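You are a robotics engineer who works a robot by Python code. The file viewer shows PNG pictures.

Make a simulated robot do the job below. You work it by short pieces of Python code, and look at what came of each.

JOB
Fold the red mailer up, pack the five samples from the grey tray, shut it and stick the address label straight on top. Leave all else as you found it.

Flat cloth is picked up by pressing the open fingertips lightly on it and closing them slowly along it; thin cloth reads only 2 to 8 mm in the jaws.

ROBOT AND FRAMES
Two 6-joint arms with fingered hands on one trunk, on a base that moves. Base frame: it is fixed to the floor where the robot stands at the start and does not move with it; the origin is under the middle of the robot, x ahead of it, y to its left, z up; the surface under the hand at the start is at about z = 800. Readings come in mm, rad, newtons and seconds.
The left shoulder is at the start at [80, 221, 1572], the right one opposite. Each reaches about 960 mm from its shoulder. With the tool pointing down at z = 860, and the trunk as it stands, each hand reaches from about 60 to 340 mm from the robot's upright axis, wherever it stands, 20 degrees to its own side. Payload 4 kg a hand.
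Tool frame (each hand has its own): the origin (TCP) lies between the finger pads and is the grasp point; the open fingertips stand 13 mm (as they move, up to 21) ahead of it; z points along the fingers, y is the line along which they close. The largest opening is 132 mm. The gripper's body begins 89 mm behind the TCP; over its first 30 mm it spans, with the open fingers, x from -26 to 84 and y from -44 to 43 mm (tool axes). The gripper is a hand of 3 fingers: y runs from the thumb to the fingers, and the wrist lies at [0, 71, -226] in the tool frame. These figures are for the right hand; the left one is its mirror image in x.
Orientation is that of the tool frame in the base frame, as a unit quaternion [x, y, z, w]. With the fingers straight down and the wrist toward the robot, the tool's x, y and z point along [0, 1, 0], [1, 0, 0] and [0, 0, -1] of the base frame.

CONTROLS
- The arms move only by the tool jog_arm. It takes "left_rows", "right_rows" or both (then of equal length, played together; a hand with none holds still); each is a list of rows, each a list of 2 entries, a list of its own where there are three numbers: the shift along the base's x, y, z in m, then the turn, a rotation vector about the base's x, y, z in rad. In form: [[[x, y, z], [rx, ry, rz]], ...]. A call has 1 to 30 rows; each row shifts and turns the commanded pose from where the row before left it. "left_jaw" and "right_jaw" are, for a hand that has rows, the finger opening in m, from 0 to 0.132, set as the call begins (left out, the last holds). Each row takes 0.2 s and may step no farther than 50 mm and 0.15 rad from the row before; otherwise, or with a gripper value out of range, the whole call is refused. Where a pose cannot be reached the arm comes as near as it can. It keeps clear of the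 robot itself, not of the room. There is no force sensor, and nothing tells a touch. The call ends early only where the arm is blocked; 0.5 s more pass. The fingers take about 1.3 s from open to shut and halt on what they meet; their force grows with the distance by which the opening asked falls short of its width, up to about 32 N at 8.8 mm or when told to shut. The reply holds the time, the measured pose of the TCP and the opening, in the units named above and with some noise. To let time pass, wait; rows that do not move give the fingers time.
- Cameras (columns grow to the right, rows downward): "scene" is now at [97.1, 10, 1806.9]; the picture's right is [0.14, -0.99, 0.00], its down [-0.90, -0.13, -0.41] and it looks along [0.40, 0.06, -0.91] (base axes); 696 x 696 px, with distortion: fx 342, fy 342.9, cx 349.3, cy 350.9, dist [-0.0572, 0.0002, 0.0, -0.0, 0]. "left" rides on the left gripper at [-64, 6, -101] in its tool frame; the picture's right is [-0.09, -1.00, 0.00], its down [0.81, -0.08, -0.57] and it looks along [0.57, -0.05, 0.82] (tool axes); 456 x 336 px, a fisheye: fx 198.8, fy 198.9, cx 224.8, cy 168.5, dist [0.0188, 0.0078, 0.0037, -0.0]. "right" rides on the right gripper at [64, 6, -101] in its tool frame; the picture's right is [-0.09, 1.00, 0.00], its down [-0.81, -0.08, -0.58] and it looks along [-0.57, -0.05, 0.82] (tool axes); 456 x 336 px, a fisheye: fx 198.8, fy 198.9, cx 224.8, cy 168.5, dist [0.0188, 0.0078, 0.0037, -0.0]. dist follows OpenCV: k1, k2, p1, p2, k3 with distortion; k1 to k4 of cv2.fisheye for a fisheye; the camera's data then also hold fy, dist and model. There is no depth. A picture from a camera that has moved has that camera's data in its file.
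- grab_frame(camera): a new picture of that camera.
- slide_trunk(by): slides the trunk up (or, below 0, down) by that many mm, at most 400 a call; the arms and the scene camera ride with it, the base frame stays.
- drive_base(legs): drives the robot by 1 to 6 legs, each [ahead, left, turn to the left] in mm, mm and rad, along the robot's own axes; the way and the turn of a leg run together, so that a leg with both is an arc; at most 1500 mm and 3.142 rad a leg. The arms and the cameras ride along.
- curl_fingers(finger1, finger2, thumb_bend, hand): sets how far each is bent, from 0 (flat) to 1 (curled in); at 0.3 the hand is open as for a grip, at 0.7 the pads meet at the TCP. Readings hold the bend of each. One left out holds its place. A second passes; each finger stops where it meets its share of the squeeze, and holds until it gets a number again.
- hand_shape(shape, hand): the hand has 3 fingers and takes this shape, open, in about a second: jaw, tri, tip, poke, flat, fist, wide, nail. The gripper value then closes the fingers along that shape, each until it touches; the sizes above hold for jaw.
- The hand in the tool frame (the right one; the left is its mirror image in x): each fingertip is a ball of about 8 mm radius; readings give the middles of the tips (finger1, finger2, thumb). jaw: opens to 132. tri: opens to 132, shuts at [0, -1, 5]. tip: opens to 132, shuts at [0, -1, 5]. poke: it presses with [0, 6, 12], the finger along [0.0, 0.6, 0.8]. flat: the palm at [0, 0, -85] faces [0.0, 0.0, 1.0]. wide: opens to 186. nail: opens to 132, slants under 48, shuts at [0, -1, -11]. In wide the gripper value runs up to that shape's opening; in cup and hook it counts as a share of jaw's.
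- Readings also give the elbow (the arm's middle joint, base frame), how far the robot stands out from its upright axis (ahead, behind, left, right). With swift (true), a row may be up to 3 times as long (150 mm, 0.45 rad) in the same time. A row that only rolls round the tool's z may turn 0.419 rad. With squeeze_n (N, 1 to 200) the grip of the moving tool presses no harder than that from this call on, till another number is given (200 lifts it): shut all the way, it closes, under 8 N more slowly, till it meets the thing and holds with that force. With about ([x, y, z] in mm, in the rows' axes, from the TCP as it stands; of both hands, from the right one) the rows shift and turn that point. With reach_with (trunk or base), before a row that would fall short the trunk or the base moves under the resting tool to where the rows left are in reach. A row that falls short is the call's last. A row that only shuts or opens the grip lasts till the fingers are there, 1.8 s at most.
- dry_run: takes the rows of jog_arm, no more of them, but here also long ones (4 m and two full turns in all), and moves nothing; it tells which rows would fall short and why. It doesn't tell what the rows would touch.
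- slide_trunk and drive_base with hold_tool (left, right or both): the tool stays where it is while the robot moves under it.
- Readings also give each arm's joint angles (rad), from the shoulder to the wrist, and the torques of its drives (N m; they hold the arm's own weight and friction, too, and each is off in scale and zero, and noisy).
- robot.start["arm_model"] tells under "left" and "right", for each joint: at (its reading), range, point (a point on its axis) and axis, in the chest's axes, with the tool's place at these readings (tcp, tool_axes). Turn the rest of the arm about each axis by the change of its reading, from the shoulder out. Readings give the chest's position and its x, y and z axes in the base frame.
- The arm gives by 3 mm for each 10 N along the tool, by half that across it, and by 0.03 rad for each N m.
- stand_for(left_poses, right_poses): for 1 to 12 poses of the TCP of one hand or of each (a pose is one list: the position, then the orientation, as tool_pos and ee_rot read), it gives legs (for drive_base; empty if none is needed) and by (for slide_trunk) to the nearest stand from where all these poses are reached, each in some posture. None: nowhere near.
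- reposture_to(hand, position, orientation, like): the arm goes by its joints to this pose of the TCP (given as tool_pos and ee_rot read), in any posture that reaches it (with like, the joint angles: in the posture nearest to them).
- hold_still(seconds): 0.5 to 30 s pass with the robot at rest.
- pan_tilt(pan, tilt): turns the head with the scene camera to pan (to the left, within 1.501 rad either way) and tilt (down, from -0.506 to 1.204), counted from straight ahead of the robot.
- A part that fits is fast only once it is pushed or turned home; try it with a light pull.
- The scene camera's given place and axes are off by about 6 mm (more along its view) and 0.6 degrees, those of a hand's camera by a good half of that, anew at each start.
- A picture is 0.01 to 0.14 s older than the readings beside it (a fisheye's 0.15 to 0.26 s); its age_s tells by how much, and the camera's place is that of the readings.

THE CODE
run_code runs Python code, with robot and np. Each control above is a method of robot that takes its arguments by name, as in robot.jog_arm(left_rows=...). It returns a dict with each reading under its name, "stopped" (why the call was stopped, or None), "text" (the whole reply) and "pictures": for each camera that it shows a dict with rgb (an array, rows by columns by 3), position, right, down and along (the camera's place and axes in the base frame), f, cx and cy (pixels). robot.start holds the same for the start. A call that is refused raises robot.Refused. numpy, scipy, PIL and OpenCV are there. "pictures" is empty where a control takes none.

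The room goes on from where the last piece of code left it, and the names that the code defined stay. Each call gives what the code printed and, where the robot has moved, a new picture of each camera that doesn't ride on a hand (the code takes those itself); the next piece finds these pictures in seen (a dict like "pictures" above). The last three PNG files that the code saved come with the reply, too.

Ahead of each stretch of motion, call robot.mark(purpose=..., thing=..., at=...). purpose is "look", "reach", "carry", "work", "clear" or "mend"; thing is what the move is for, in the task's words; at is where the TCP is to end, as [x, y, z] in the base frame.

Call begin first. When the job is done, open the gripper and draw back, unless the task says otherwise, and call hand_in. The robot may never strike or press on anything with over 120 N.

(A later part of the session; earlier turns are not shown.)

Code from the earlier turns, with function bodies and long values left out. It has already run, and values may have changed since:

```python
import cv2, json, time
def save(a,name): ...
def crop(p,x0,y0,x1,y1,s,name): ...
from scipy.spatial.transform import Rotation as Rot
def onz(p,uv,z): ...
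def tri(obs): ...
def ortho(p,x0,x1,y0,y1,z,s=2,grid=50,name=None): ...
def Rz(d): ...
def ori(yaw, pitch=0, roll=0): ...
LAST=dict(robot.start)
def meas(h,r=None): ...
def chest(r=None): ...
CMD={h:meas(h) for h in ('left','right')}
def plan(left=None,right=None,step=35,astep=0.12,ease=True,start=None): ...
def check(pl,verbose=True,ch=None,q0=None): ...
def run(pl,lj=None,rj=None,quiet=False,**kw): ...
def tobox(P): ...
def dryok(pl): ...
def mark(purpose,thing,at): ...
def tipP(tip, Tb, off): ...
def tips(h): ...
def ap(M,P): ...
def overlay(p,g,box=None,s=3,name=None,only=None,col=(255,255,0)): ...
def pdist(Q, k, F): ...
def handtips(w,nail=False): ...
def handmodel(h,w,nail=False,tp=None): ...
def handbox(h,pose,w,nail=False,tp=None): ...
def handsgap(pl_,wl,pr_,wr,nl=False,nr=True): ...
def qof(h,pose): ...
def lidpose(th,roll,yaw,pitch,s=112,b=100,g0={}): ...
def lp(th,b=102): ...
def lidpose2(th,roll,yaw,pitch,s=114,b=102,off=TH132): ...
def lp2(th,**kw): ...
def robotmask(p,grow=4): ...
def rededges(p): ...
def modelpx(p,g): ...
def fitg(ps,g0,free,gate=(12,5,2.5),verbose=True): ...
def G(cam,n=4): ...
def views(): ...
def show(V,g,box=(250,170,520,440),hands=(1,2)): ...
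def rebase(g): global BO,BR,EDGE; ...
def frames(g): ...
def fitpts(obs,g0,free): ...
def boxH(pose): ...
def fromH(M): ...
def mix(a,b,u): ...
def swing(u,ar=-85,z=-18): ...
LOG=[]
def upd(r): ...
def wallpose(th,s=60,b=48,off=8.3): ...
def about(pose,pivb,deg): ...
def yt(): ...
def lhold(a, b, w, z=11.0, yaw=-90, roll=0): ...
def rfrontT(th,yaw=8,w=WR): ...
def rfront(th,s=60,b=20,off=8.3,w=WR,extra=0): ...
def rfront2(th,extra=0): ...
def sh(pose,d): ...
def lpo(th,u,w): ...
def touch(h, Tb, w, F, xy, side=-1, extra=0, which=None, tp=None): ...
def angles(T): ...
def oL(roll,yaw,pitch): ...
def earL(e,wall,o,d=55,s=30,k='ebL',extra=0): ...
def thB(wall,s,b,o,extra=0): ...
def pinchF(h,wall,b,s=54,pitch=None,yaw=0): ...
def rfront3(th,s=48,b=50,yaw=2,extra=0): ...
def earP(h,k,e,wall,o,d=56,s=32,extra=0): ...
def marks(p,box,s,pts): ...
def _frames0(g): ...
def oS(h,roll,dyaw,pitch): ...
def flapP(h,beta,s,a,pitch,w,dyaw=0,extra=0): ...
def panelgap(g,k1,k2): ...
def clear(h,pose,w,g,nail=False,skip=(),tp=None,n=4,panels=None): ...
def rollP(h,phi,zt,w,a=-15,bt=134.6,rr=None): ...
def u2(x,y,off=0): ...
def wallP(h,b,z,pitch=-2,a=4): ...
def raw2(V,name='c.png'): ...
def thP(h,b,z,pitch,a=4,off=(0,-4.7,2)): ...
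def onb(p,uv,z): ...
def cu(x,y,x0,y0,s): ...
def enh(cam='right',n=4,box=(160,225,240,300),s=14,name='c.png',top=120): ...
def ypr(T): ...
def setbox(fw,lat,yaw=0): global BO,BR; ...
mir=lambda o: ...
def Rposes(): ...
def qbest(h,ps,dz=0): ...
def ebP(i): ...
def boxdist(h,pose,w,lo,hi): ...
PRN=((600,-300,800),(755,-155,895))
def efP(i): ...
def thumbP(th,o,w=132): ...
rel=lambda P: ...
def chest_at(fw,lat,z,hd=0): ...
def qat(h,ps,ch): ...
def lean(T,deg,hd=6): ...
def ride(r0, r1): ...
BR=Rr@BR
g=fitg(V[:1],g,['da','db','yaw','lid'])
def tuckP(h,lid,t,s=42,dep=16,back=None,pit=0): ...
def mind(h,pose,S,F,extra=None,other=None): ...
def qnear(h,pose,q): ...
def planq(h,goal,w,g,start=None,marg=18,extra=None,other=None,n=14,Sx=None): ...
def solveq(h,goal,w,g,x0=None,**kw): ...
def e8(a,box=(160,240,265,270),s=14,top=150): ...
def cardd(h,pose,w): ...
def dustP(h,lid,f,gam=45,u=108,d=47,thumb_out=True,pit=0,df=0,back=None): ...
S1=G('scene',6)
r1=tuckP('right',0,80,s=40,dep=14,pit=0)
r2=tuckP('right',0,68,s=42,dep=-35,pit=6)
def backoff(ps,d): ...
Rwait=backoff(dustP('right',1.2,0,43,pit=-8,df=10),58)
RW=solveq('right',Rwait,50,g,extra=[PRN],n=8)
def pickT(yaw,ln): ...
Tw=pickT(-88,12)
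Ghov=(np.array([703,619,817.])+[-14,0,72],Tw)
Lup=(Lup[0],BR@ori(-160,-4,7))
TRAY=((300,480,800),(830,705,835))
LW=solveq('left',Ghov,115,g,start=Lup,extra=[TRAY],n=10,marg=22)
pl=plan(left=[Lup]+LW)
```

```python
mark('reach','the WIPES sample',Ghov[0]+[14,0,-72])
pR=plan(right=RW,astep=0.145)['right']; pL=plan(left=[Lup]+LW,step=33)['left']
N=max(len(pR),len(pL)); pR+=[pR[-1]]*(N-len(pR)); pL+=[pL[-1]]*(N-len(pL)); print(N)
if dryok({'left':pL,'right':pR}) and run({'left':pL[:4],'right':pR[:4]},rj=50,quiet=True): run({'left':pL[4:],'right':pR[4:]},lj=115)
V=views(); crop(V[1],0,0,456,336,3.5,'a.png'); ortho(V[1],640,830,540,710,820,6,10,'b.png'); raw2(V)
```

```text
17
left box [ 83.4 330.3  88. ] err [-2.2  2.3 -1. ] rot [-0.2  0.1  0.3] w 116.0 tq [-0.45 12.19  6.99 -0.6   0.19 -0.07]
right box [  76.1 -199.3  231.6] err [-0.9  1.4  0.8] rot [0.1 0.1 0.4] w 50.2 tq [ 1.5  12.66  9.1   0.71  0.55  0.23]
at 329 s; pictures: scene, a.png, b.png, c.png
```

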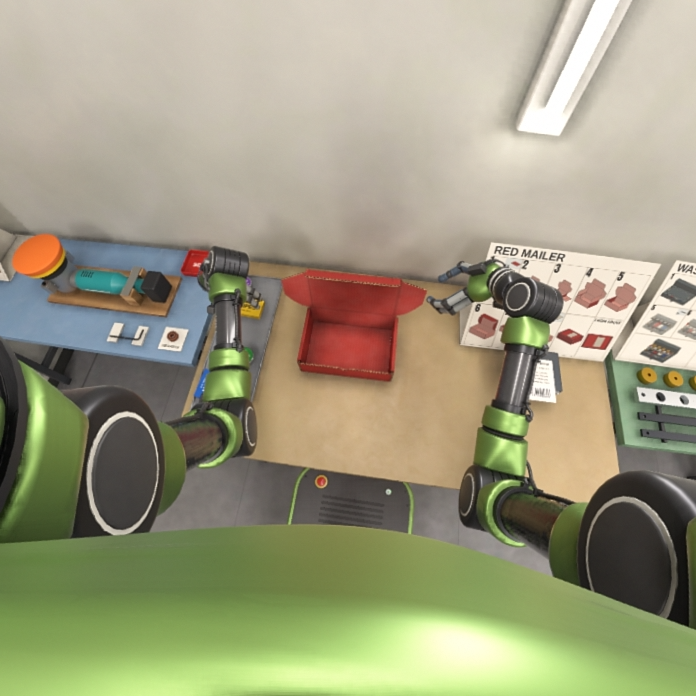

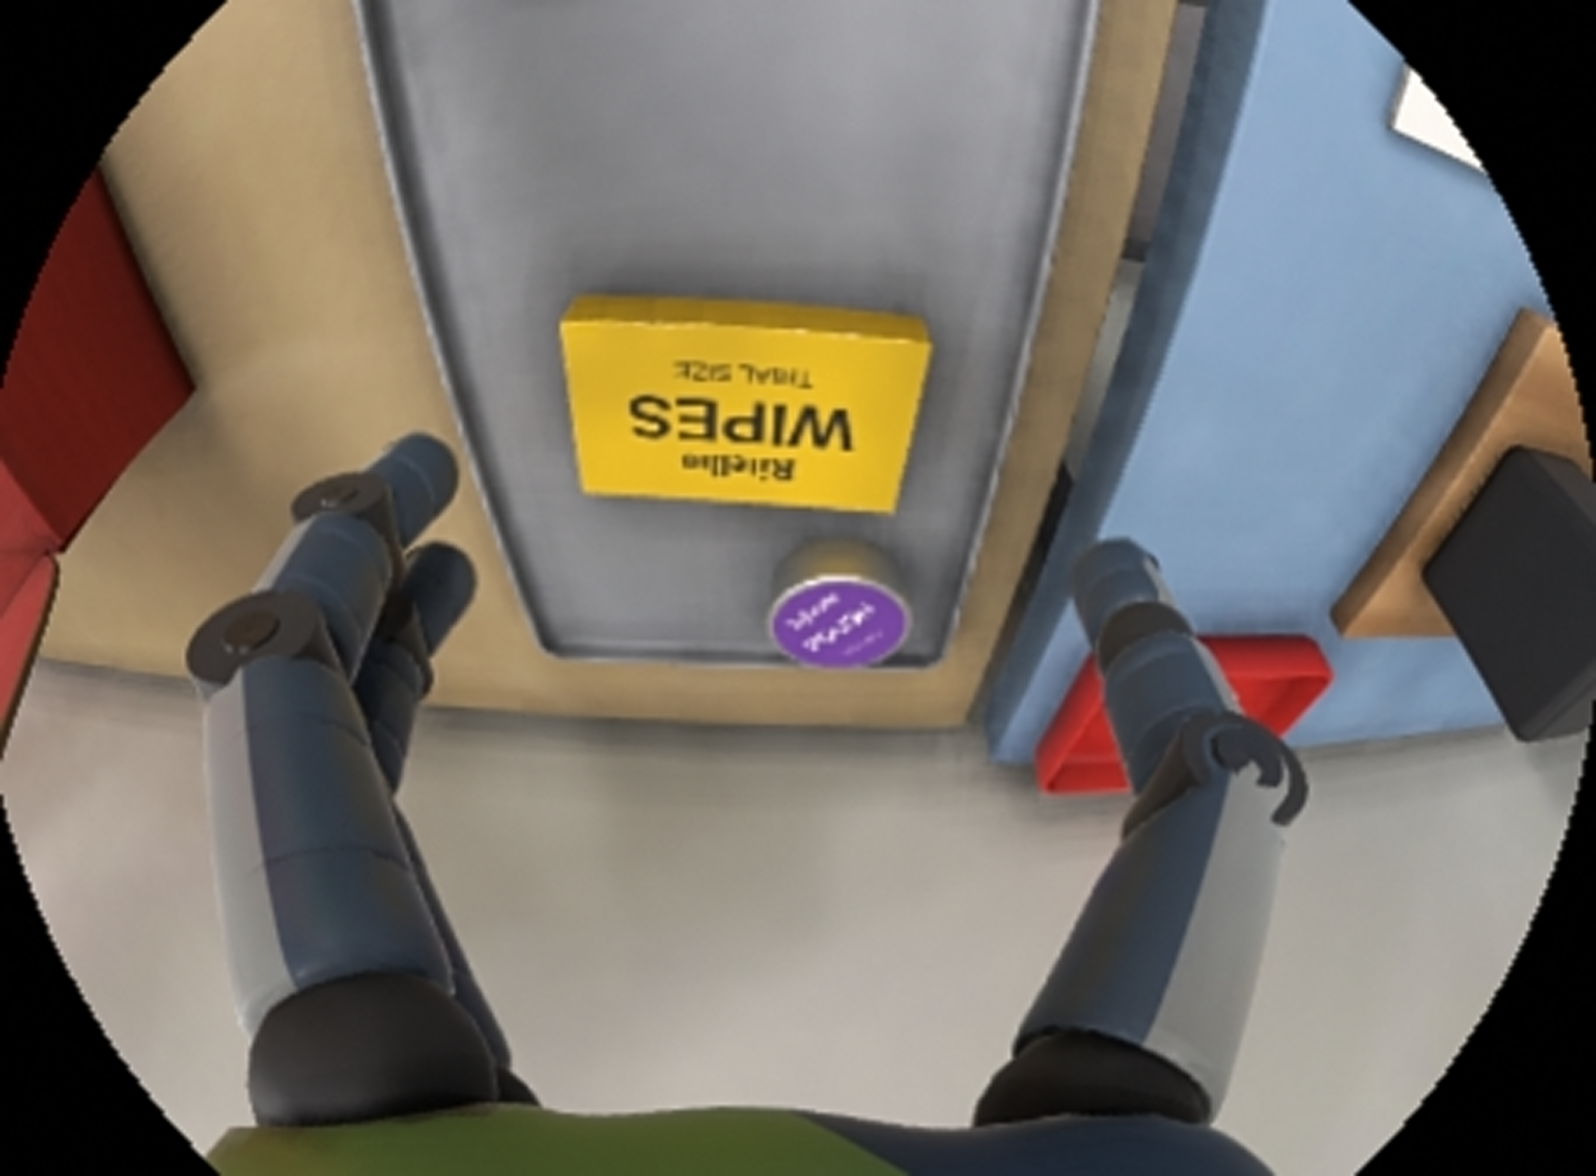

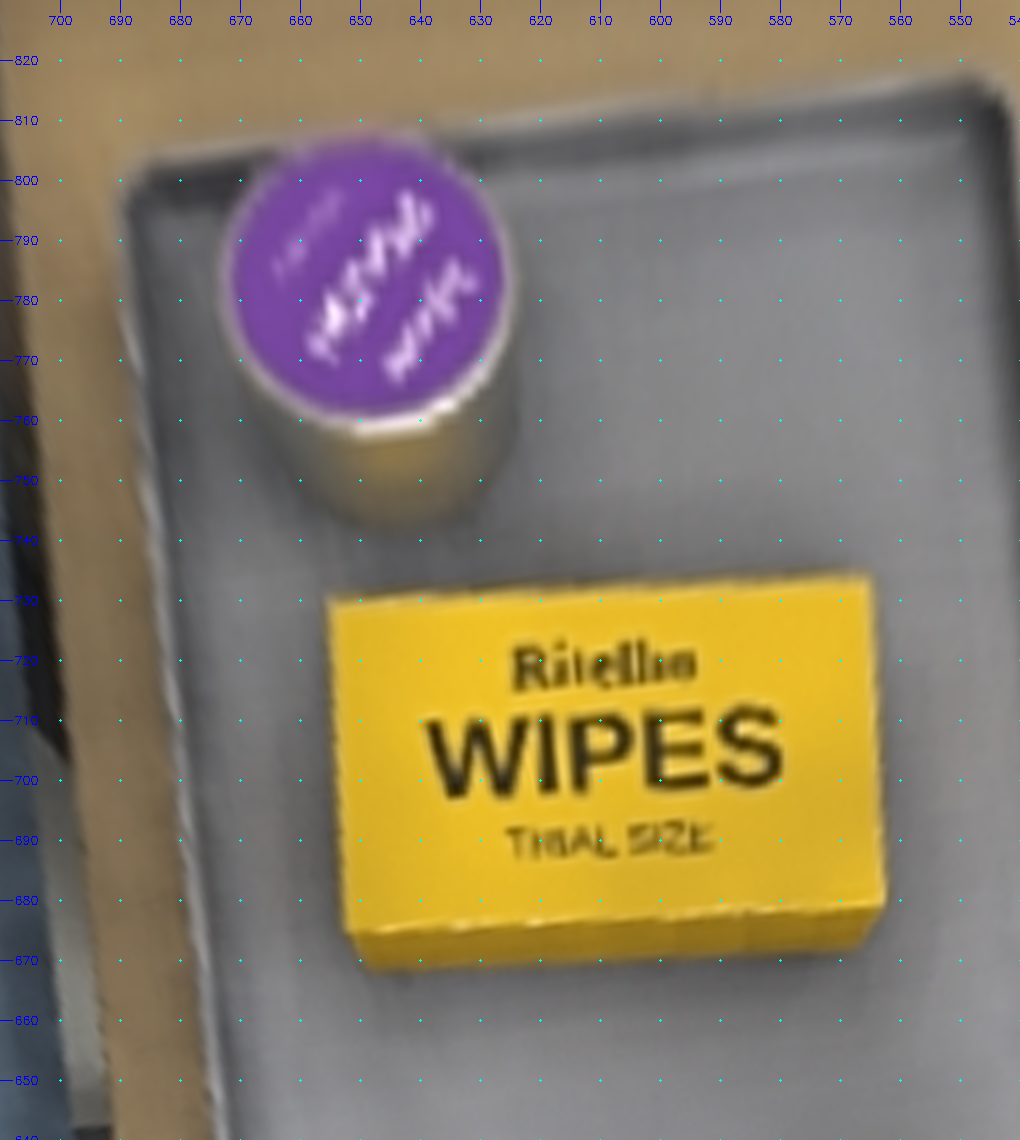

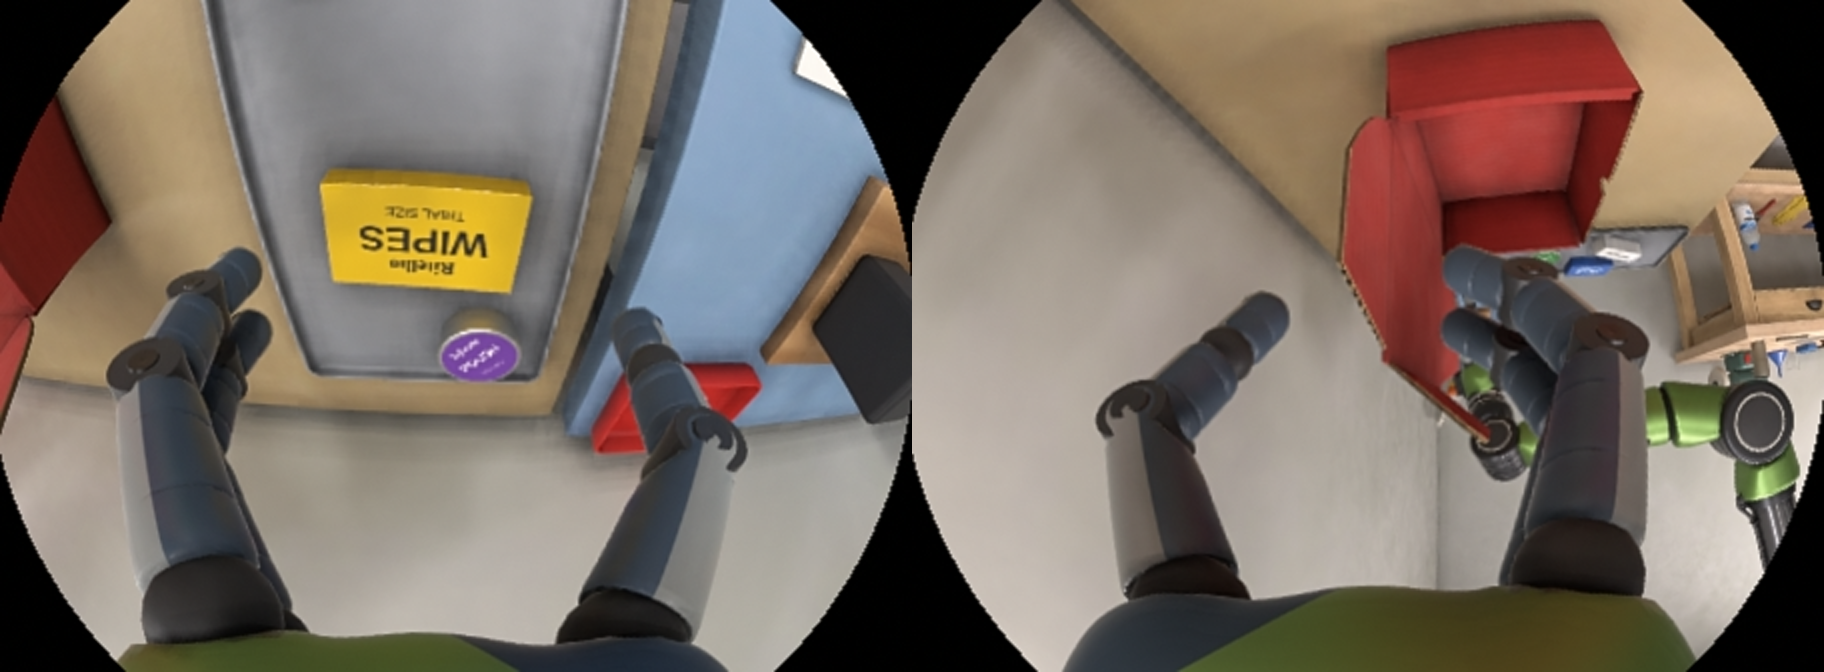

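```python
P,T=CMD['left']; CMD['left']=(P+BR@np.array([-1.6,1.8,-0.6]),Rz(0.3)@T)
def atP(tip,T,off=(0,0,4.5)): return (np.array(tip,float)-T@np.array(off),T)
Tw=pickT(-87.2,8); Gw=atP((706,608.3,813.6),Tw)
pl=plan(left=[backoff(Gw,22),Gw],step=[25,11])
mark('reach','the WIPES sample',Gw[0])
if check(pl) and run(pl,lj=103):
    Va=G('left',3)
    run({'left':[Gw]},lj=0,squeeze_n=12); print(np.array(LAST['left_fingertips']),LAST['clock'])
    V=views(); save(np.hstack([cv2.resize(p_['rgb'],None,fx=2,fy=2,interpolation=cv2.INTER_CUBIC) for p_ in (Va,V[1])]),'b.png')
```

```text
left 6 rows; q end [ 0.21  0.29  1.18 -0.68 -1.22 -1.63] min [ 0.21  0.21  1.18 -0.68 -1.31 -1.76] max [ 0.25  0.29  1.47 -0.62 -1.22 -1.63] maxdq 0.10  
left box [ 99.9 317.1  20. ] err [-0.5  1.9  1.9] rot [-0.1 -0.2  0.2] w 101.3 tq [-0.49 13.1   5.99 -0.44  0.19 -0.14]
left box [ 99.6 316.8  20. ] err [-0.9  1.6  1.9] rot [-0.2 -0.2  0.2] w 81.8 tq [ 0.32 13.14  5.85 -0.64  0.05 -0.16]
[[-11.9  51.6   4.4]
 [ 12.1  52.1   5. ]
 [ -0.8 -50.8   3.4]] 331.9
at 332 s; pictures: scene, b.png
```

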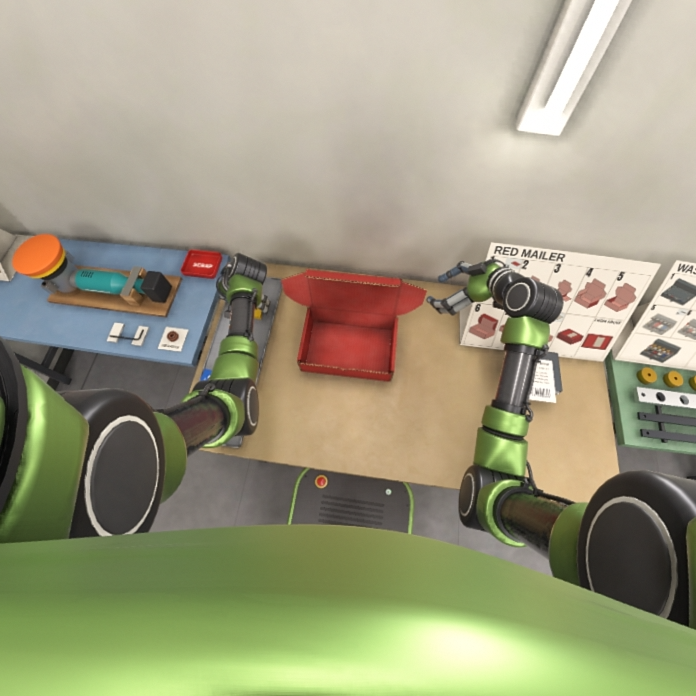

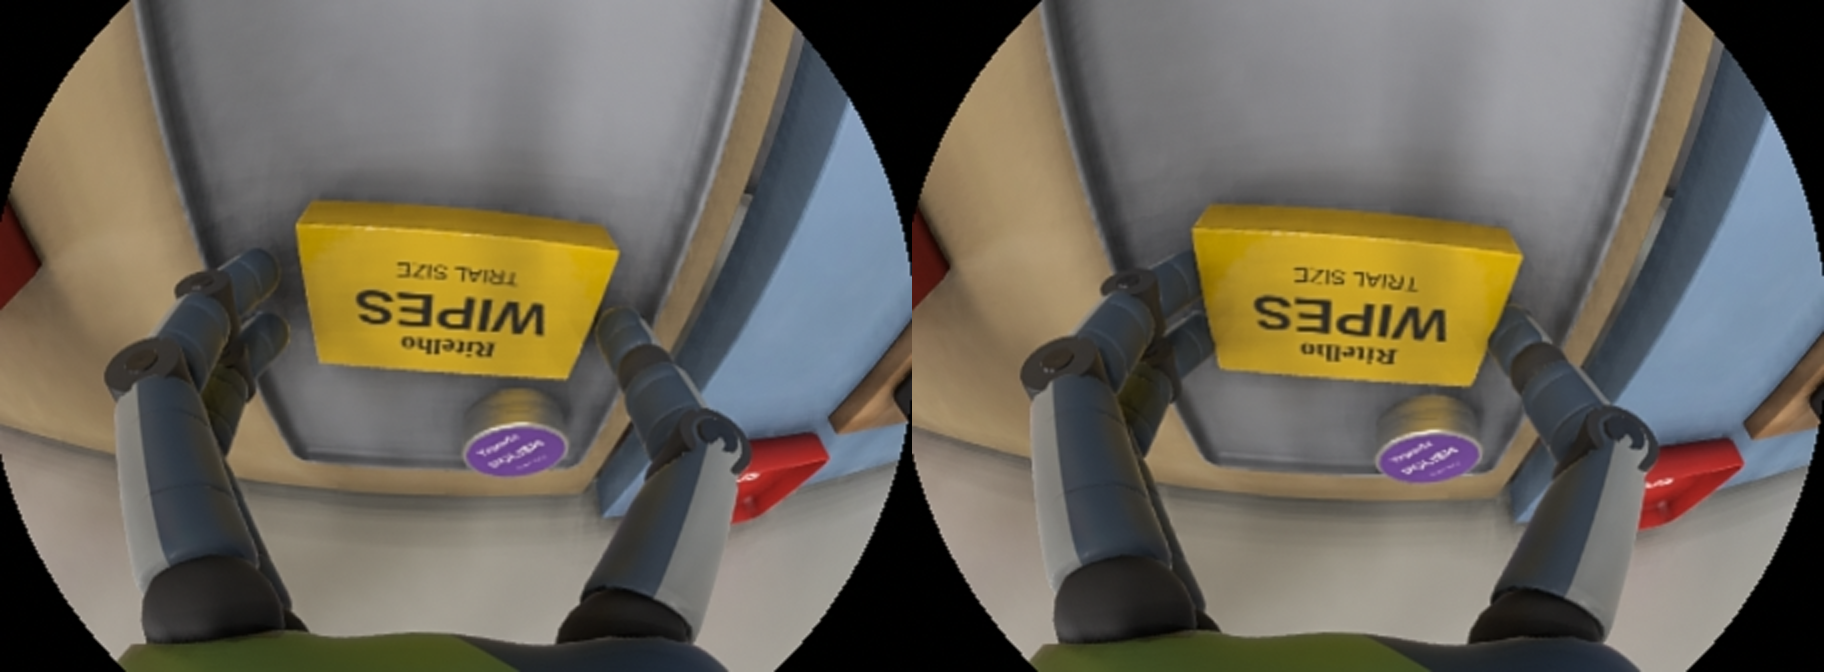

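```python
Vh=None
import pickle
# hover picture is no longer in V: rebuild its camera from the log
def campic(logi,like,cam='left'):
    l=LOG[logi]; P=np.array(l[cam+'_tool_pos']); T=Rot.from_quat(l[cam+'_ee_rot']).as_matrix()
    Pn,Tn=meas(cam); M=T@Tn.T; q=dict(like); q['position']=P+M@(like['position']-Pn)
    for k in ('right','down','along'): q[k]=M@np.asarray(like[k])
    return q
Vh=campic(-3,V[1]); print(LOG[-3]['clock'],Vh['position'],Va['position'])
h35=lambda x,y:cu(x,y,0,0,3.5)
for nm,a_,b_ in [('top nr',(561,321),(298,224)),('top nl',(931,343),(619,252)),('top fr',(585,491),(319,362)),('top fl',(895,513),(569,379)),('bot nr',(576,296),(312,202)),('bot nl',(921,315),(607,229)),('purple',(840,622),(517,451))]:
    X,e=tri([(Vh,h35(*a_)),(Va,u2(*b_))]); print(nm,X.round(1),e)
Pm,Tm=meas('left')
for z in (819,822,825): print(z,[((onz(V[1],u2(x,y,912),z)-Pm)@Tm).round(1) for x,y in [(1193,228),(1523,256),(1218,369),(1475,386)]])
```

```text
329.0 [602.83 610.07 971.31] [626.59 598.34 908.53]
top nr [703.2 547.2 772.3] [array([-0., -0.]), array([0., 0.])]
top nl [675.4 652.5 816.5] [array([ 0.3, -1. ]), array([-0.5,  1.5])]
top fr [745.2 561.2 805.8] [array([0.2, 0. ]), array([-0.3, -0.1])]
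top fl [733.4 657.3 813.9] [array([ 0.8, -0.9]), array([-1.2,  1.2])]
bot nr [707.7 543.9 742.6] [array([-0. , -0.1]), array([0.1, 0.1])]
bot nl [672.1 650.1 808.9] [array([ 0.1, -0.5]), array([-0.2,  0.8])]
purple [782.3 649.4 817.2] [array([ 0.8, -0.5]), array([-1.1,  0.7])]
819 [array([-28.5,  49.1,  -2.9]), array([-27.6, -40.3,  -3.2]), array([27.1, 50.8,  5.1]), array([ 27.4, -42.1,   4.8])]
822 [array([-29.7,  47.7,  -6.2]), array([-28.9, -38.7,  -6.4]), array([24. , 49.4,  1.7]), array([ 24.3, -40.4,   1.4])]
825 [array([-30.9,  46.3,  -9.4]), array([-30.1, -37.1,  -9.6]), array([21. , 48. , -1.8]), array([ 21.2, -38.7,  -2.1])]
at 332 s; pictures: none, as the robot has not moved
```

```python
def objS(hx,hy,zb,cy=0): return np.array([(x,cy+y,zb-6,7.) for x in (-hx+5,hx-5) for y in (-hy+5,0,hy-5)])
def placeP(a,b,z,yaw,ln): return tipP((a,b,z),Rz(yaw+90)@oL(ln,-90,0),(0,0,4.5))
Pw=placeP(0,4,13,-90,8); Pov=placeP(-10,8,102,-92,13); Pmid=placeP(-3,4,45,-90,9)
Gup=(Gw[0]+[-8,0,45],Gw[1])
LW=solveq('left',Pov,90,g,start=Gup,extra=[TRAY],n=10,marg=20,Sx=objS(28,45,13,4))
pl=plan(left=[Gup]+LW+[Pmid,Pw],step=[20]+[34]*len(LW)+[26,12])
Sx=objS(28,45,13,4); F=frames(g)
for p_ in pl['left']: print(tobox(p_[0]).round(0),clear('left',p_,95,g,n=2),round(mind('left',p_,Sx,F).min()),qat('left',p_,chest()),handsgap(p_,95,CMD['right'],50,nr=False)[0])
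```

```text
[ 99. 315.  28.] [('table/f1tip', 13.5), ('dustL/wrist', 25.6)] 10 [ 0.21  0.28  1.22 -0.67 -1.24 -1.65] 362
[ 95. 316.  47.] [('table/f1tip', 32.6), ('dustL/wrist', 38.4)] 30 [ 0.21  0.27  1.3  -0.66 -1.29 -1.69] 364
[ 89. 316.  64.] [('table/f1tip', 50.2), ('dustL/wrist', 52.3)] 47 [ 0.21  0.25  1.38 -0.65 -1.35 -1.72] 366
[ 69. 316.  71.] [('table/thtip', 57.1), ('dustL/wrist', 63.0)] 53 [ 0.22  0.22  1.44 -0.65 -1.45 -1.67] 370
[ 49. 301.  82.] [('dustL/f2mid', 50.9), ('table/thtip', 66.4)] 63 [ 0.2   0.18  1.53 -0.64 -1.58 -1.61] 360
[ 38. 272.  92.] [('dustL/f2mid', 26.3), ('tuck/wrist', 59.0)] 66 [ 0.14  0.15  1.61 -0.64 -1.66 -1.56] 336
[ 32. 241. 100.] [('dustL/f2mid', 15.2), ('tuck/wrist', 38.8)] 36 [ 0.07  0.11  1.67 -0.65 -1.71 -1.53] 308
[ 27. 209. 107.] [('dustL/f2tip', 21.8), ('tuck/wrist', 24.8)] 16 [-0.    0.09  1.72 -0.66 -1.74 -1.49] 280
[ 23. 176. 112.] [('tuck/wrist', 21.2), ('stripL/f1tip', 23.2)] 20 [-0.08  0.07  1.76 -0.67 -1.76 -1.47] 253
[ 19. 144. 117.] [('tuck/stub', 22.1), ('inL/f1tip', 38.3)] 24 [-0.17  0.05  1.79 -0.68 -1.78 -1.44] 227
[ 13. 111. 120.] [('tuck/palm', 22.3), ('stripL/thtip', 46.0)] 25 [-0.25  0.04  1.81 -0.69 -1.79 -1.41] 201
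[  7.  79. 122.] [('tuck/palm', 25.2), ('outL/thtip', 29.9)] 23 [-0.34  0.03  1.82 -0.71 -1.8  -1.37] 175
[ -1.  47. 121.] [('inL/thtip', 31.6), ('stripL/thtip', 31.6)] 38 [-0.43  0.03  1.81 -0.72 -1.82 -1.33] 150
[ -9.  17. 114.] [('tuck/palm', 44.7), ('inL/thtip', 46.1)] 49 [-0.51  0.05  1.76 -0.74 -1.87 -1.24] 121
[-9.  7. 93.] [('tuck/wrist', 42.7), ('stripL/thtip', 47.2)] 45 [-0.54  0.09  1.66 -0.73 -1.89 -1.15] 96
[-6.  5. 68.] [('tuck/wrist', 25.9), ('stripL/thmid', 42.4)] 47 [-0.53  0.12  1.55 -0.71 -1.86 -1.11] 84
[-3.  4. 46.] [('tuck/wrist', 16.5), ('base/f1tip', 29.2)] 26 [-0.52  0.14  1.46 -0.68 -1.83 -1.07] 76
[-2.  4. 35.] [('tuck/wrist', 16.1), ('base/f1tip', 17.6)] 15 [-0.52  0.15  1.42 -0.68 -1.81 -1.06] 74
[-1.  4. 23.] [('base/f1tip', 6.1), ('table/f1tip', 9.1)] 3 [-0.52  0.16  1.37 -0.67 -1.78 -1.04] 73
[-1.  4. 17.] [('base/f1tip', 0.3), ('table/f1tip', 3.3)] -3 [-0.51  0.17  1.34 -0.67 -1.77 -1.03] 72
at 332 s; pictures: none, as the robot has not moved
```

```python
V=views(); raw2(V,'c.png'); save(cv2.resize(V[0]['rgb'],None,fx=1.6,fy=1.6,interpolation=cv2.INTER_CUBIC),'s.png')
for P,T in pl['left']: print(P.round(0),tobox(P).round(0),(BR.T@T)[:,2].round(2),(BR.T@T)[:,1].round(2))
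print(LAST['left_gripper_width'],LAST['left_fingertips'])
```

```text
[704. 608. 828.] [ 99. 315.  28.] [ 0.14 -0.01 -0.99] [-0.08 -1.    0.  ]
[700. 608. 847.] [ 95. 316.  47.] [ 0.14 -0.01 -0.99] [-0.08 -1.    0.  ]
[694. 608. 864.] [ 89. 316.  64.] [ 0.14 -0.01 -0.99] [-0.07 -1.    0.  ]
[674. 605. 871.] [ 69. 316.  71.] [ 0.12 -0.02 -0.99] [ 0.05 -1.    0.03]
[656. 587. 882.] [ 49. 301.  82.] [ 0.12 -0.04 -0.99] [ 0.14 -0.99  0.05]
[649. 557. 892.] [ 38. 272.  92.] [ 0.12 -0.04 -0.99] [ 0.17 -0.98  0.06]
[647. 525. 900.] [ 32. 241. 100.] [ 0.14 -0.04 -0.99] [ 0.16 -0.98  0.06]
[647. 493. 907.] [ 27. 209. 107.] [ 0.15 -0.04 -0.99] [ 0.13 -0.99  0.06]
[647. 460. 912.] [ 23. 176. 112.] [ 0.17 -0.04 -0.98] [ 0.09 -0.99  0.06]
[647. 427. 917.] [ 19. 144. 117.] [ 0.18 -0.05 -0.98] [ 0.04 -1.    0.05]
[646. 395. 920.] [ 13. 111. 120.] [ 0.2  -0.05 -0.98] [-0.02 -1.    0.05]
[644. 362. 922.] [  7.  79. 122.] [ 0.22 -0.05 -0.97] [-0.06 -1.    0.04]
[641. 329. 921.] [ -1.  47. 121.] [ 0.23 -0.06 -0.97] [-0.1  -0.99  0.03]
[637. 298. 914.] [ -9.  17. 114.] [ 0.23 -0.04 -0.97] [-0.09 -1.    0.02]
[638. 288. 893.] [-9.  7. 93.] [ 0.21 -0.01 -0.98] [-0.03 -1.    0.  ]
[641. 287. 868.] [-6.  5. 68.] [ 0.18 -0.   -0.98] [-0.01 -1.    0.  ]
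[644. 286. 846.] [-3.  4. 46.] [ 0.15 -0.   -0.99] [ 0. -1.  0.]
[645. 286. 835.] [-2.  4. 35.] [ 0.15 -0.   -0.99] [ 0. -1.  0.]
[646. 286. 823.] [-1.  4. 23.] [ 0.14  0.   -0.99] [ 0. -1.  0.]
[647. 286. 817.] [-1.  4. 17.] [ 0.14 -0.   -0.99] [ 0. -1.  0.]
81.8 [[-11.9, 51.6, 4.4], [12.1, 52.1, 5.0], [-0.8, -50.8, 3.4]]
at 332 s; pictures: c.png, s.png
```

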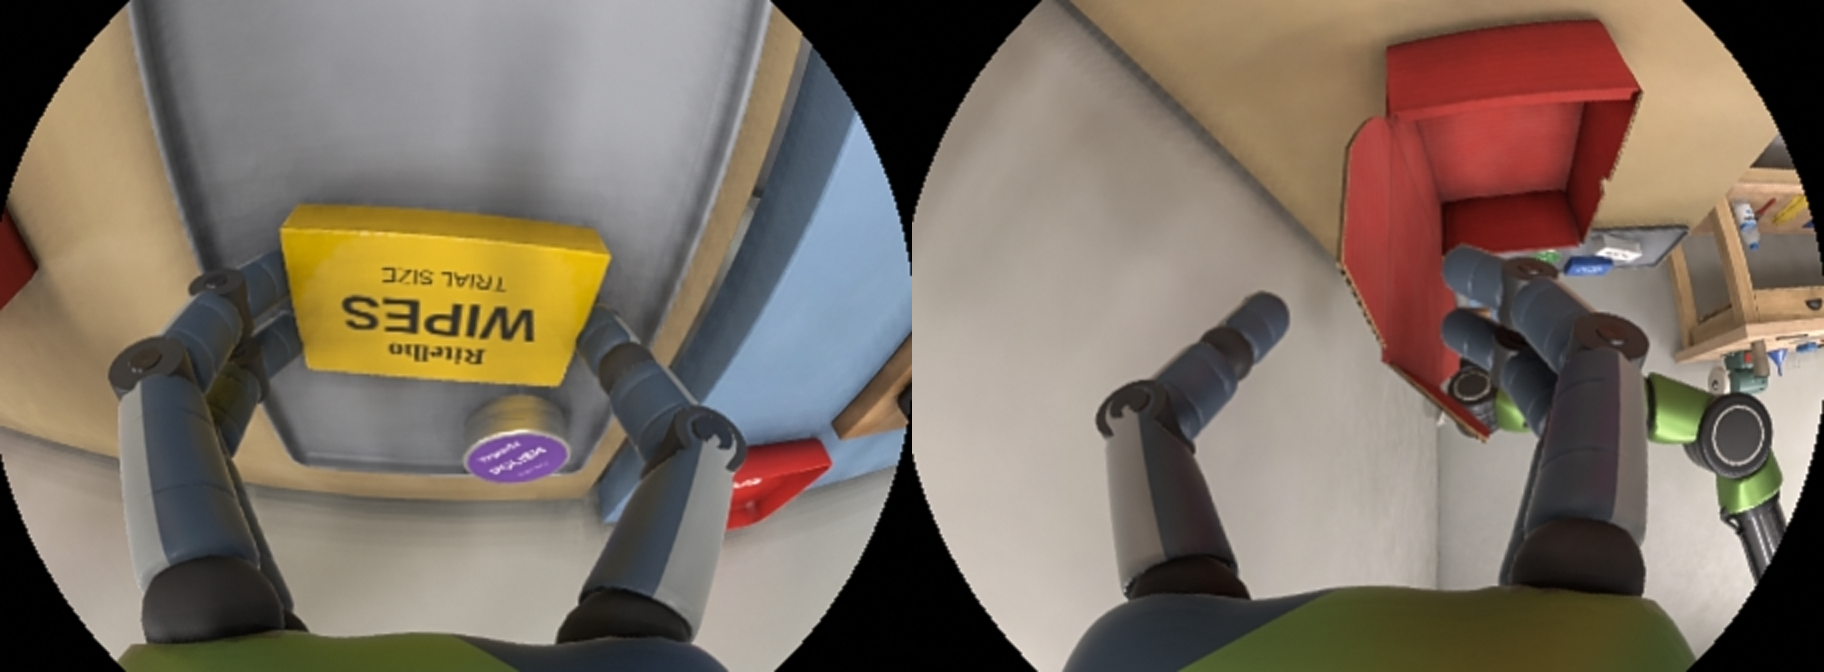

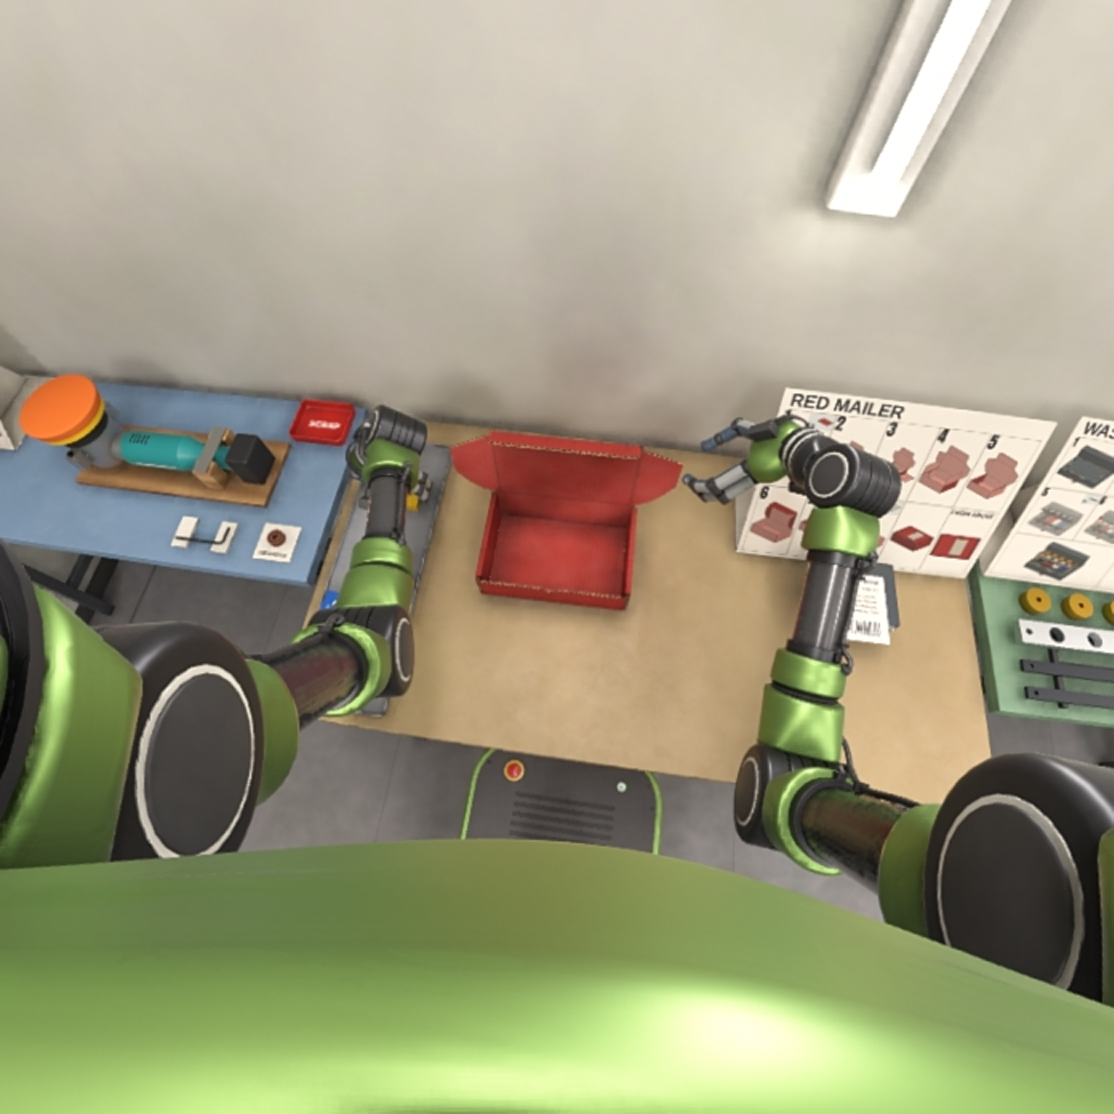

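```python
mark('carry','sample: wipes',pl['left'][-1][0])
run(pl)
V=views(); raw2(V,'c.png'); save(cv2.resize(V[0]['rgb'][170:440,180:490],None,fx=3.5,fy=3.5,interpolation=cv2.INTER_CUBIC),'s.png')
```

```text
left box [-1.1  3.2 18.2] err [-0.4 -0.8  0.7] rot [-0.1 -0.3  0.1] w 82.2 tq [ 1.06 11.26  5.75 -0.73 -0.2  -0.06]
at 336 s; pictures: scene, c.png, s.png
```

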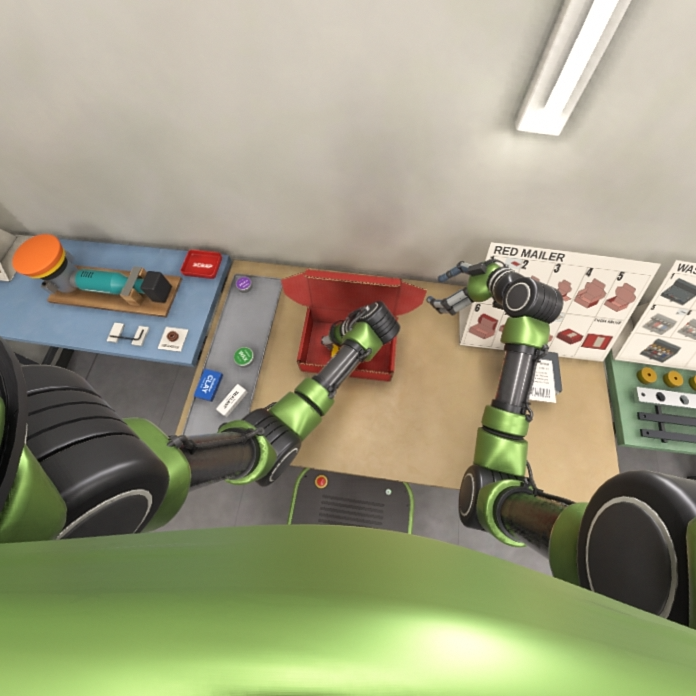

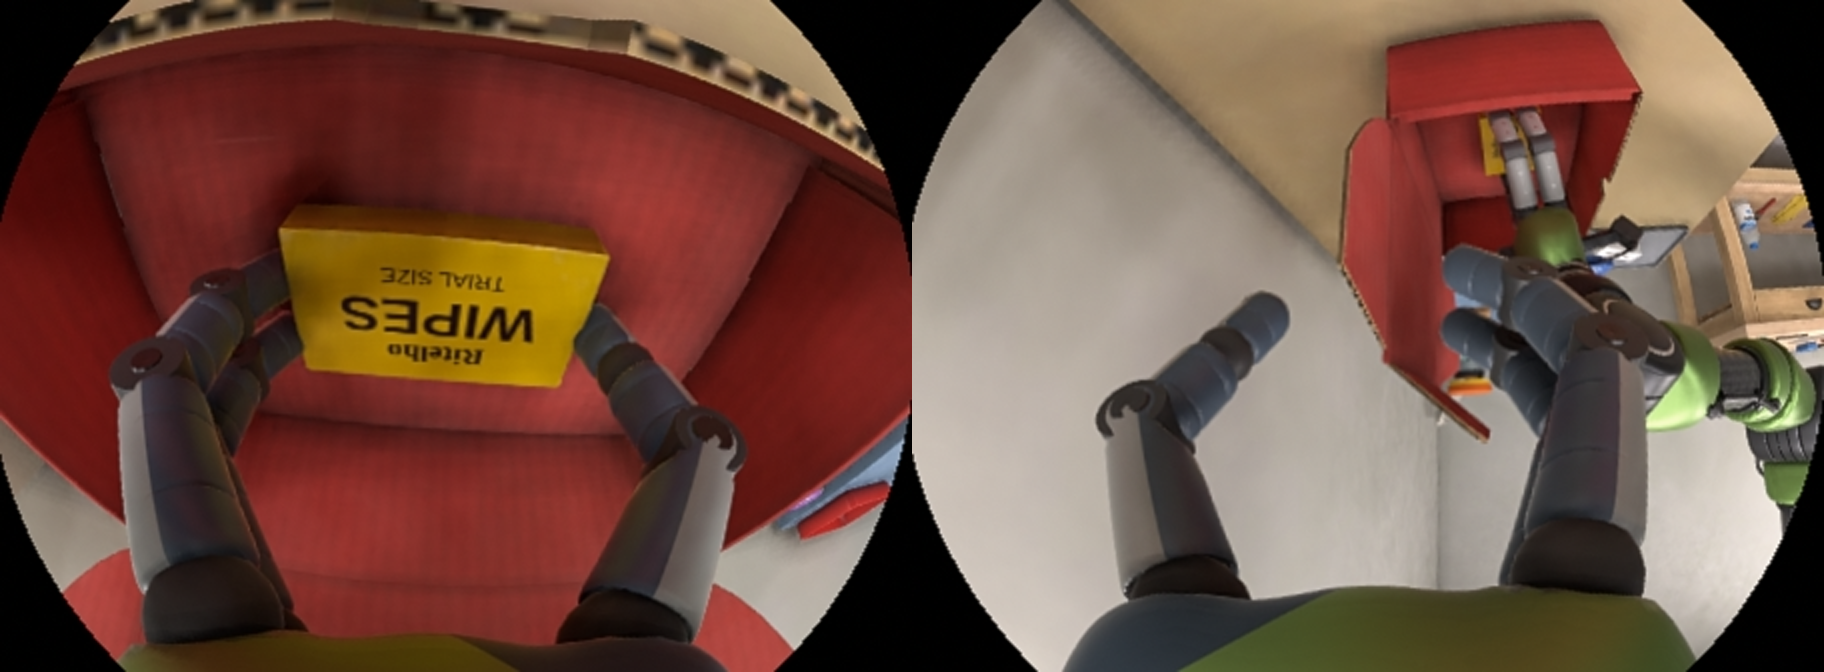

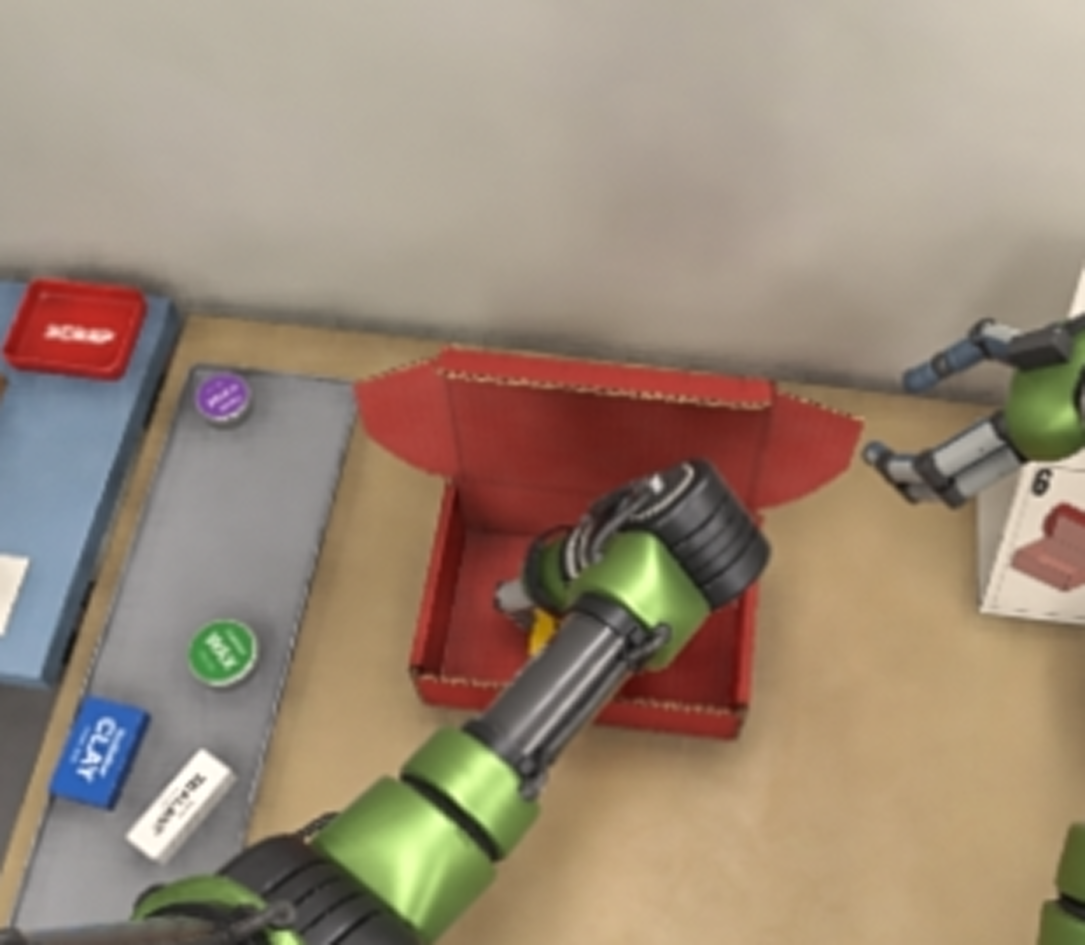

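```python
Sc=V[0]
ortho(Sc,360,620,480,700,825,4,20,'o.png')
print(TRAY)
print(tips('left'))
```

```text
((300, 480, 800), (830, 705, 835))
[[-11.58 -47.38  11.19]
 [ 11.68 -47.45  15.18]
 [ -1.42  54.04  14.63]]
at 336 s; pictures: o.png
```

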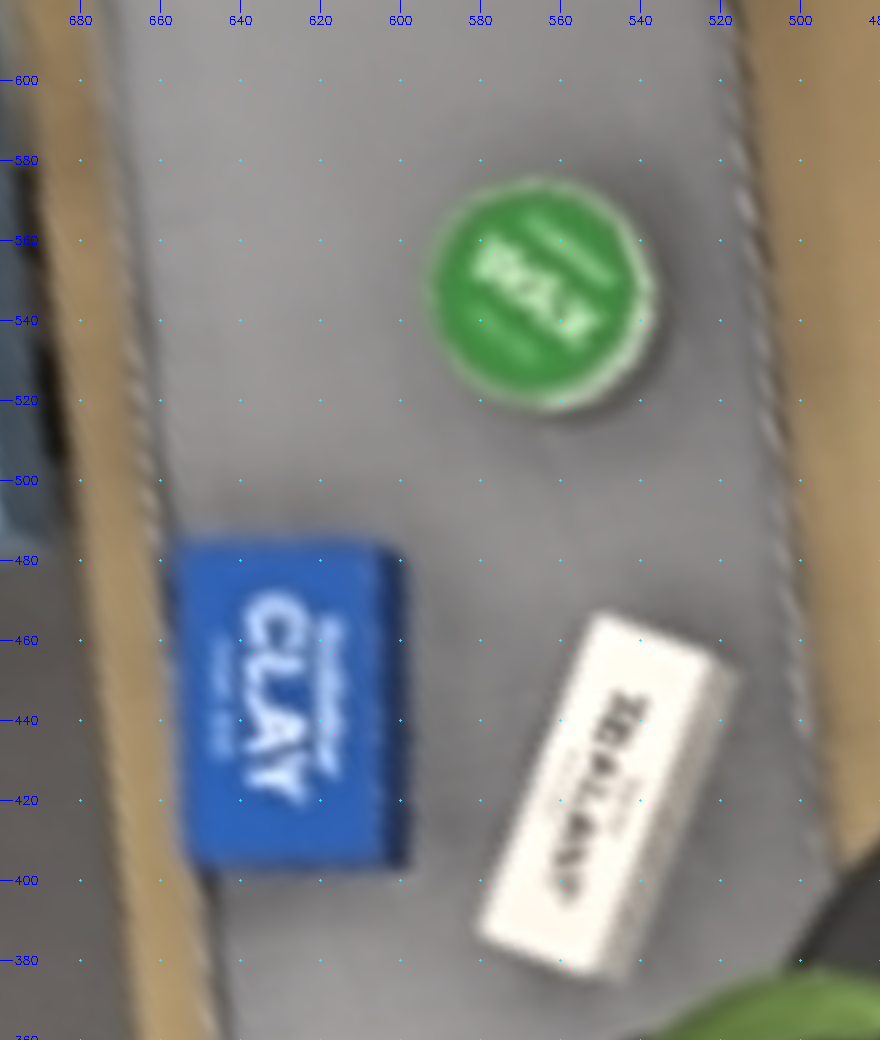

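```python
def showpath(h,poses,w,Sx=None):
    S,_=handmodel(h,w); 
    if Sx is not None: S=np.vstack([S,Sx])
    F=frames(g)
    for P,T in poses:
        print(P.round(0),tobox(P).round(0),'z',(BR.T@T)[:,2].round(2),'y',(BR.T@T)[:,1].round(2),clear(h,(P,T),w,g,n=2))
Cc=np.array([444,624,822.])
Tc=pickT(-90,4)
print(Tc, BR)
Gc=atP(np.array([Cc[0],Cc[1],818.]),Tc)
print(Gc, qat('left',Gc,chest()))
for ln in (0,4,8,12): print(ln,qat('left',atP(np.array([Cc[0],Cc[1],818.]),pickT(-90,ln)),chest()))
```

```text
[[ 1.    0.    0.07]
 [ 0.   -1.    0.  ]
 [ 0.07  0.   -1.  ]] [[ 0.99 -0.13  0.  ]
 [ 0.13  0.99  0.  ]
 [ 0.    0.    1.  ]]
(array([443.69, 624.  , 822.49]), array([[ 1.  ,  0.  ,  0.07],
       [ 0.  , -1.  ,  0.  ],
       [ 0.07,  0.  , -1.  ]])) [ 0.57 -0.3   1.85 -0.55 -1.09 -2.09]
0 [ 0.54 -0.26  1.82 -0.59 -1.16 -2.09]
4 [ 0.57 -0.3   1.85 -0.55 -1.09 -2.09]
8 [ 0.61 -0.33  1.87 -0.5  -1.02 -2.09]
12 [ 0.66 -0.36  1.88 -0.45 -0.93 -2.1 ]
at 336 s; pictures: none, as the robot has not moved
```

```python
for ln in (8,10,12):
    for b,w in ((24,66),(-33,50)):
        ps=placeP(0,b,34,-90,ln); print(ln,b,clear('left',ps,w,g,n=3),qat('left',ps,chest()))
cur=CMD['left']
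up1=placeP(-3,4,55,-90,10.5); up2=placeP(-7,8,98,-90,13)
preC=backoff(atP(np.array([Cc[0],Cc[1],818.]),pickT(-90,10)),50)
print(clear('left',up1,100,g),clear('left',up2,100,g))
Pq=solveq('left',preC,100,g,start=up2,extra=[TRAY],n=12,marg=18)
pl=plan(left=[up1,up2]+Pq,step=[30,35]+[42]*len(Pq),astep=0.14)
showpath('left',pl['left'],100); check(pl)
```

```text
8 24 [('tuck/wrist', 11.5), ('inL/thmid', 20.4), ('stripL/thmid', 20.4)] [-0.47  0.13  1.45 -0.68 -1.79 -1.11]
8 -33 [('tuck/wrist', 12.7), ('inR/f1mid', 15.5), ('stripR/f1mid', 15.5)] [-0.58  0.22  1.34 -0.66 -1.84 -1.01]
10 24 [('tuck/wrist', 19.5), ('inL/thmid', 20.4), ('stripL/thmid', 20.4)] [-0.48  0.11  1.47 -0.69 -1.78 -1.09]
10 -33 [('inR/f1mid', 15.5), ('stripR/f1mid', 15.5), ('efR/f1mid', 19.5)] [-0.59  0.2   1.36 -0.67 -1.83 -0.98]
12 24 [('inL/thmid', 20.3), ('stripL/thmid', 20.3), ('base/f1tip', 20.5)] [-0.49  0.1   1.49 -0.71 -1.76 -1.06]
12 -33 [('inR/f1mid', 15.5), ('stripR/f1mid', 15.5), ('efR/f1mid', 19.2)] [-0.6   0.18  1.38 -0.68 -1.81 -0.96]
[('tuck/wrist', 22.8), ('inL/thmid', 40.5), ('stripL/thmid', 40.5), ('base/f1tip', 41.8)] [('tuck/wrist', 46.4), ('inL/thtip', 46.7), ('stripL/thtip', 46.7), ('outL/thtip', 52.7)]
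[645. 286. 832.] [-2.  4. 32.] z [ 0.15 -0.   -0.99] y [ 0. -1.  0.] [('base/f1tip', 14.4), ('table/f1tip', 17.4)]
[643. 286. 860.] [-4.  4. 60.] z [ 0.18 -0.   -0.98] y [ 0. -1.  0.] [('tuck/wrist', 23.0), ('stripL/thmid', 40.6)]
[640. 289. 893.] [-7.  7. 93.] z [ 0.22  0.   -0.98] y [ 0. -1.  0.] [('tuck/wrist', 40.2), ('inL/thtip', 44.6)]
[636. 318. 906.] [ -7.  36. 106.] z [ 0.21 -0.04 -0.98] y [ 0.   -1.    0.04] [('inL/thtip', 23.4), ('stripL/thtip', 23.4)]
[629. 357. 909.] [ -9.  76. 109.] z [ 0.19 -0.08 -0.98] y [ 0.   -1.    0.09] [('stripL/thtip', 15.0), ('outL/thtip', 15.0)]
[617. 395. 909.] [-16. 115. 109.] z [ 0.18 -0.12 -0.98] y [ 0.   -0.99  0.12] [('stripL/thtip', 42.5), ('outL/thtip', 42.5)]
[601. 431. 906.] [-27. 153. 106.] z [ 0.16 -0.14 -0.98] y [-0.01 -0.99  0.15] [('inL/f1tip', 29.7), ('stripL/f1tip', 29.7)]
[580. 465. 900.] [-42. 190. 100.] z [ 0.16 -0.16 -0.97] y [-0.02 -0.99  0.16] [('outL/f1tip', 17.9), ('stripL/f1tip', 17.9)]
[558. 497. 893.] [-61. 224.  93.] z [ 0.15 -0.17 -0.97] y [-0.03 -0.99  0.16] [('stripL/f1tip', 36.1), ('outL/f1tip', 36.1)]
[532. 526. 885.] [-82. 257.  85.] z [ 0.15 -0.16 -0.98] y [-0.05 -0.99  0.16] [('table/thtip', 63.8), ('stripL/f2tip', 65.6)]
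[505. 555. 878.] [-105.  289.   78.] z [ 0.15 -0.15 -0.98] y [-0.07 -0.99  0.14] [('table/thtip', 57.2), ('outL/f2tip', 96.8)]
[477. 582. 872.] [-129.  319.   72.] z [ 0.16 -0.12 -0.98] y [-0.09 -0.99  0.1 ] [('table/thtip', 53.3), ('outL/f2tip', 132.1)]
[448. 610. 870.] [-154.  351.   70.] z [ 0.17 -0.06 -0.98] y [-0.12 -0.99  0.04] [('table/thtip', 55.6), ('outL/f2mid', 169.3)]
[435. 624. 872.] [-166.  367.   72.] z [ 0.17 -0.02 -0.98] y [-0.13 -0.99  0.  ] [('table/f1tip', 57.2), ('outL/f2mid', 188.2)]
left 14 rows; q end [ 0.66 -0.37  2.04 -0.43 -1.09 -2.19] min [-0.53 -0.37  1.41 -0.73 -1.9  -2.19] max [ 0.66  0.15  2.04 -0.43 -1.09 -1.05] maxdq 0.13
at 336 s; pictures: none, as the robot has not moved
```

```python
mark('clear','sample: wipes',up2[0])
low=(CMD['left'][0]+[0,0,-2],CMD['left'][1])
run({'left':[low]},lj=100,quiet=True)
mark('reach','sample: clay',preC[0])
run(pl)
V=views(); raw2(V,'c.png'); ortho(V[1],360,620,500,700,822,4,20,'o.png')
```

```text
left box [-164.5  366.7   71.8] err [ 1.4 -0.1  0.1] rot [-0.2  0.   0.1] w 101.1 tq [-0.46  2.39  7.34 -0.44  0.34 -0.09]
at 340 s; pictures: scene, c.png, o.png
```

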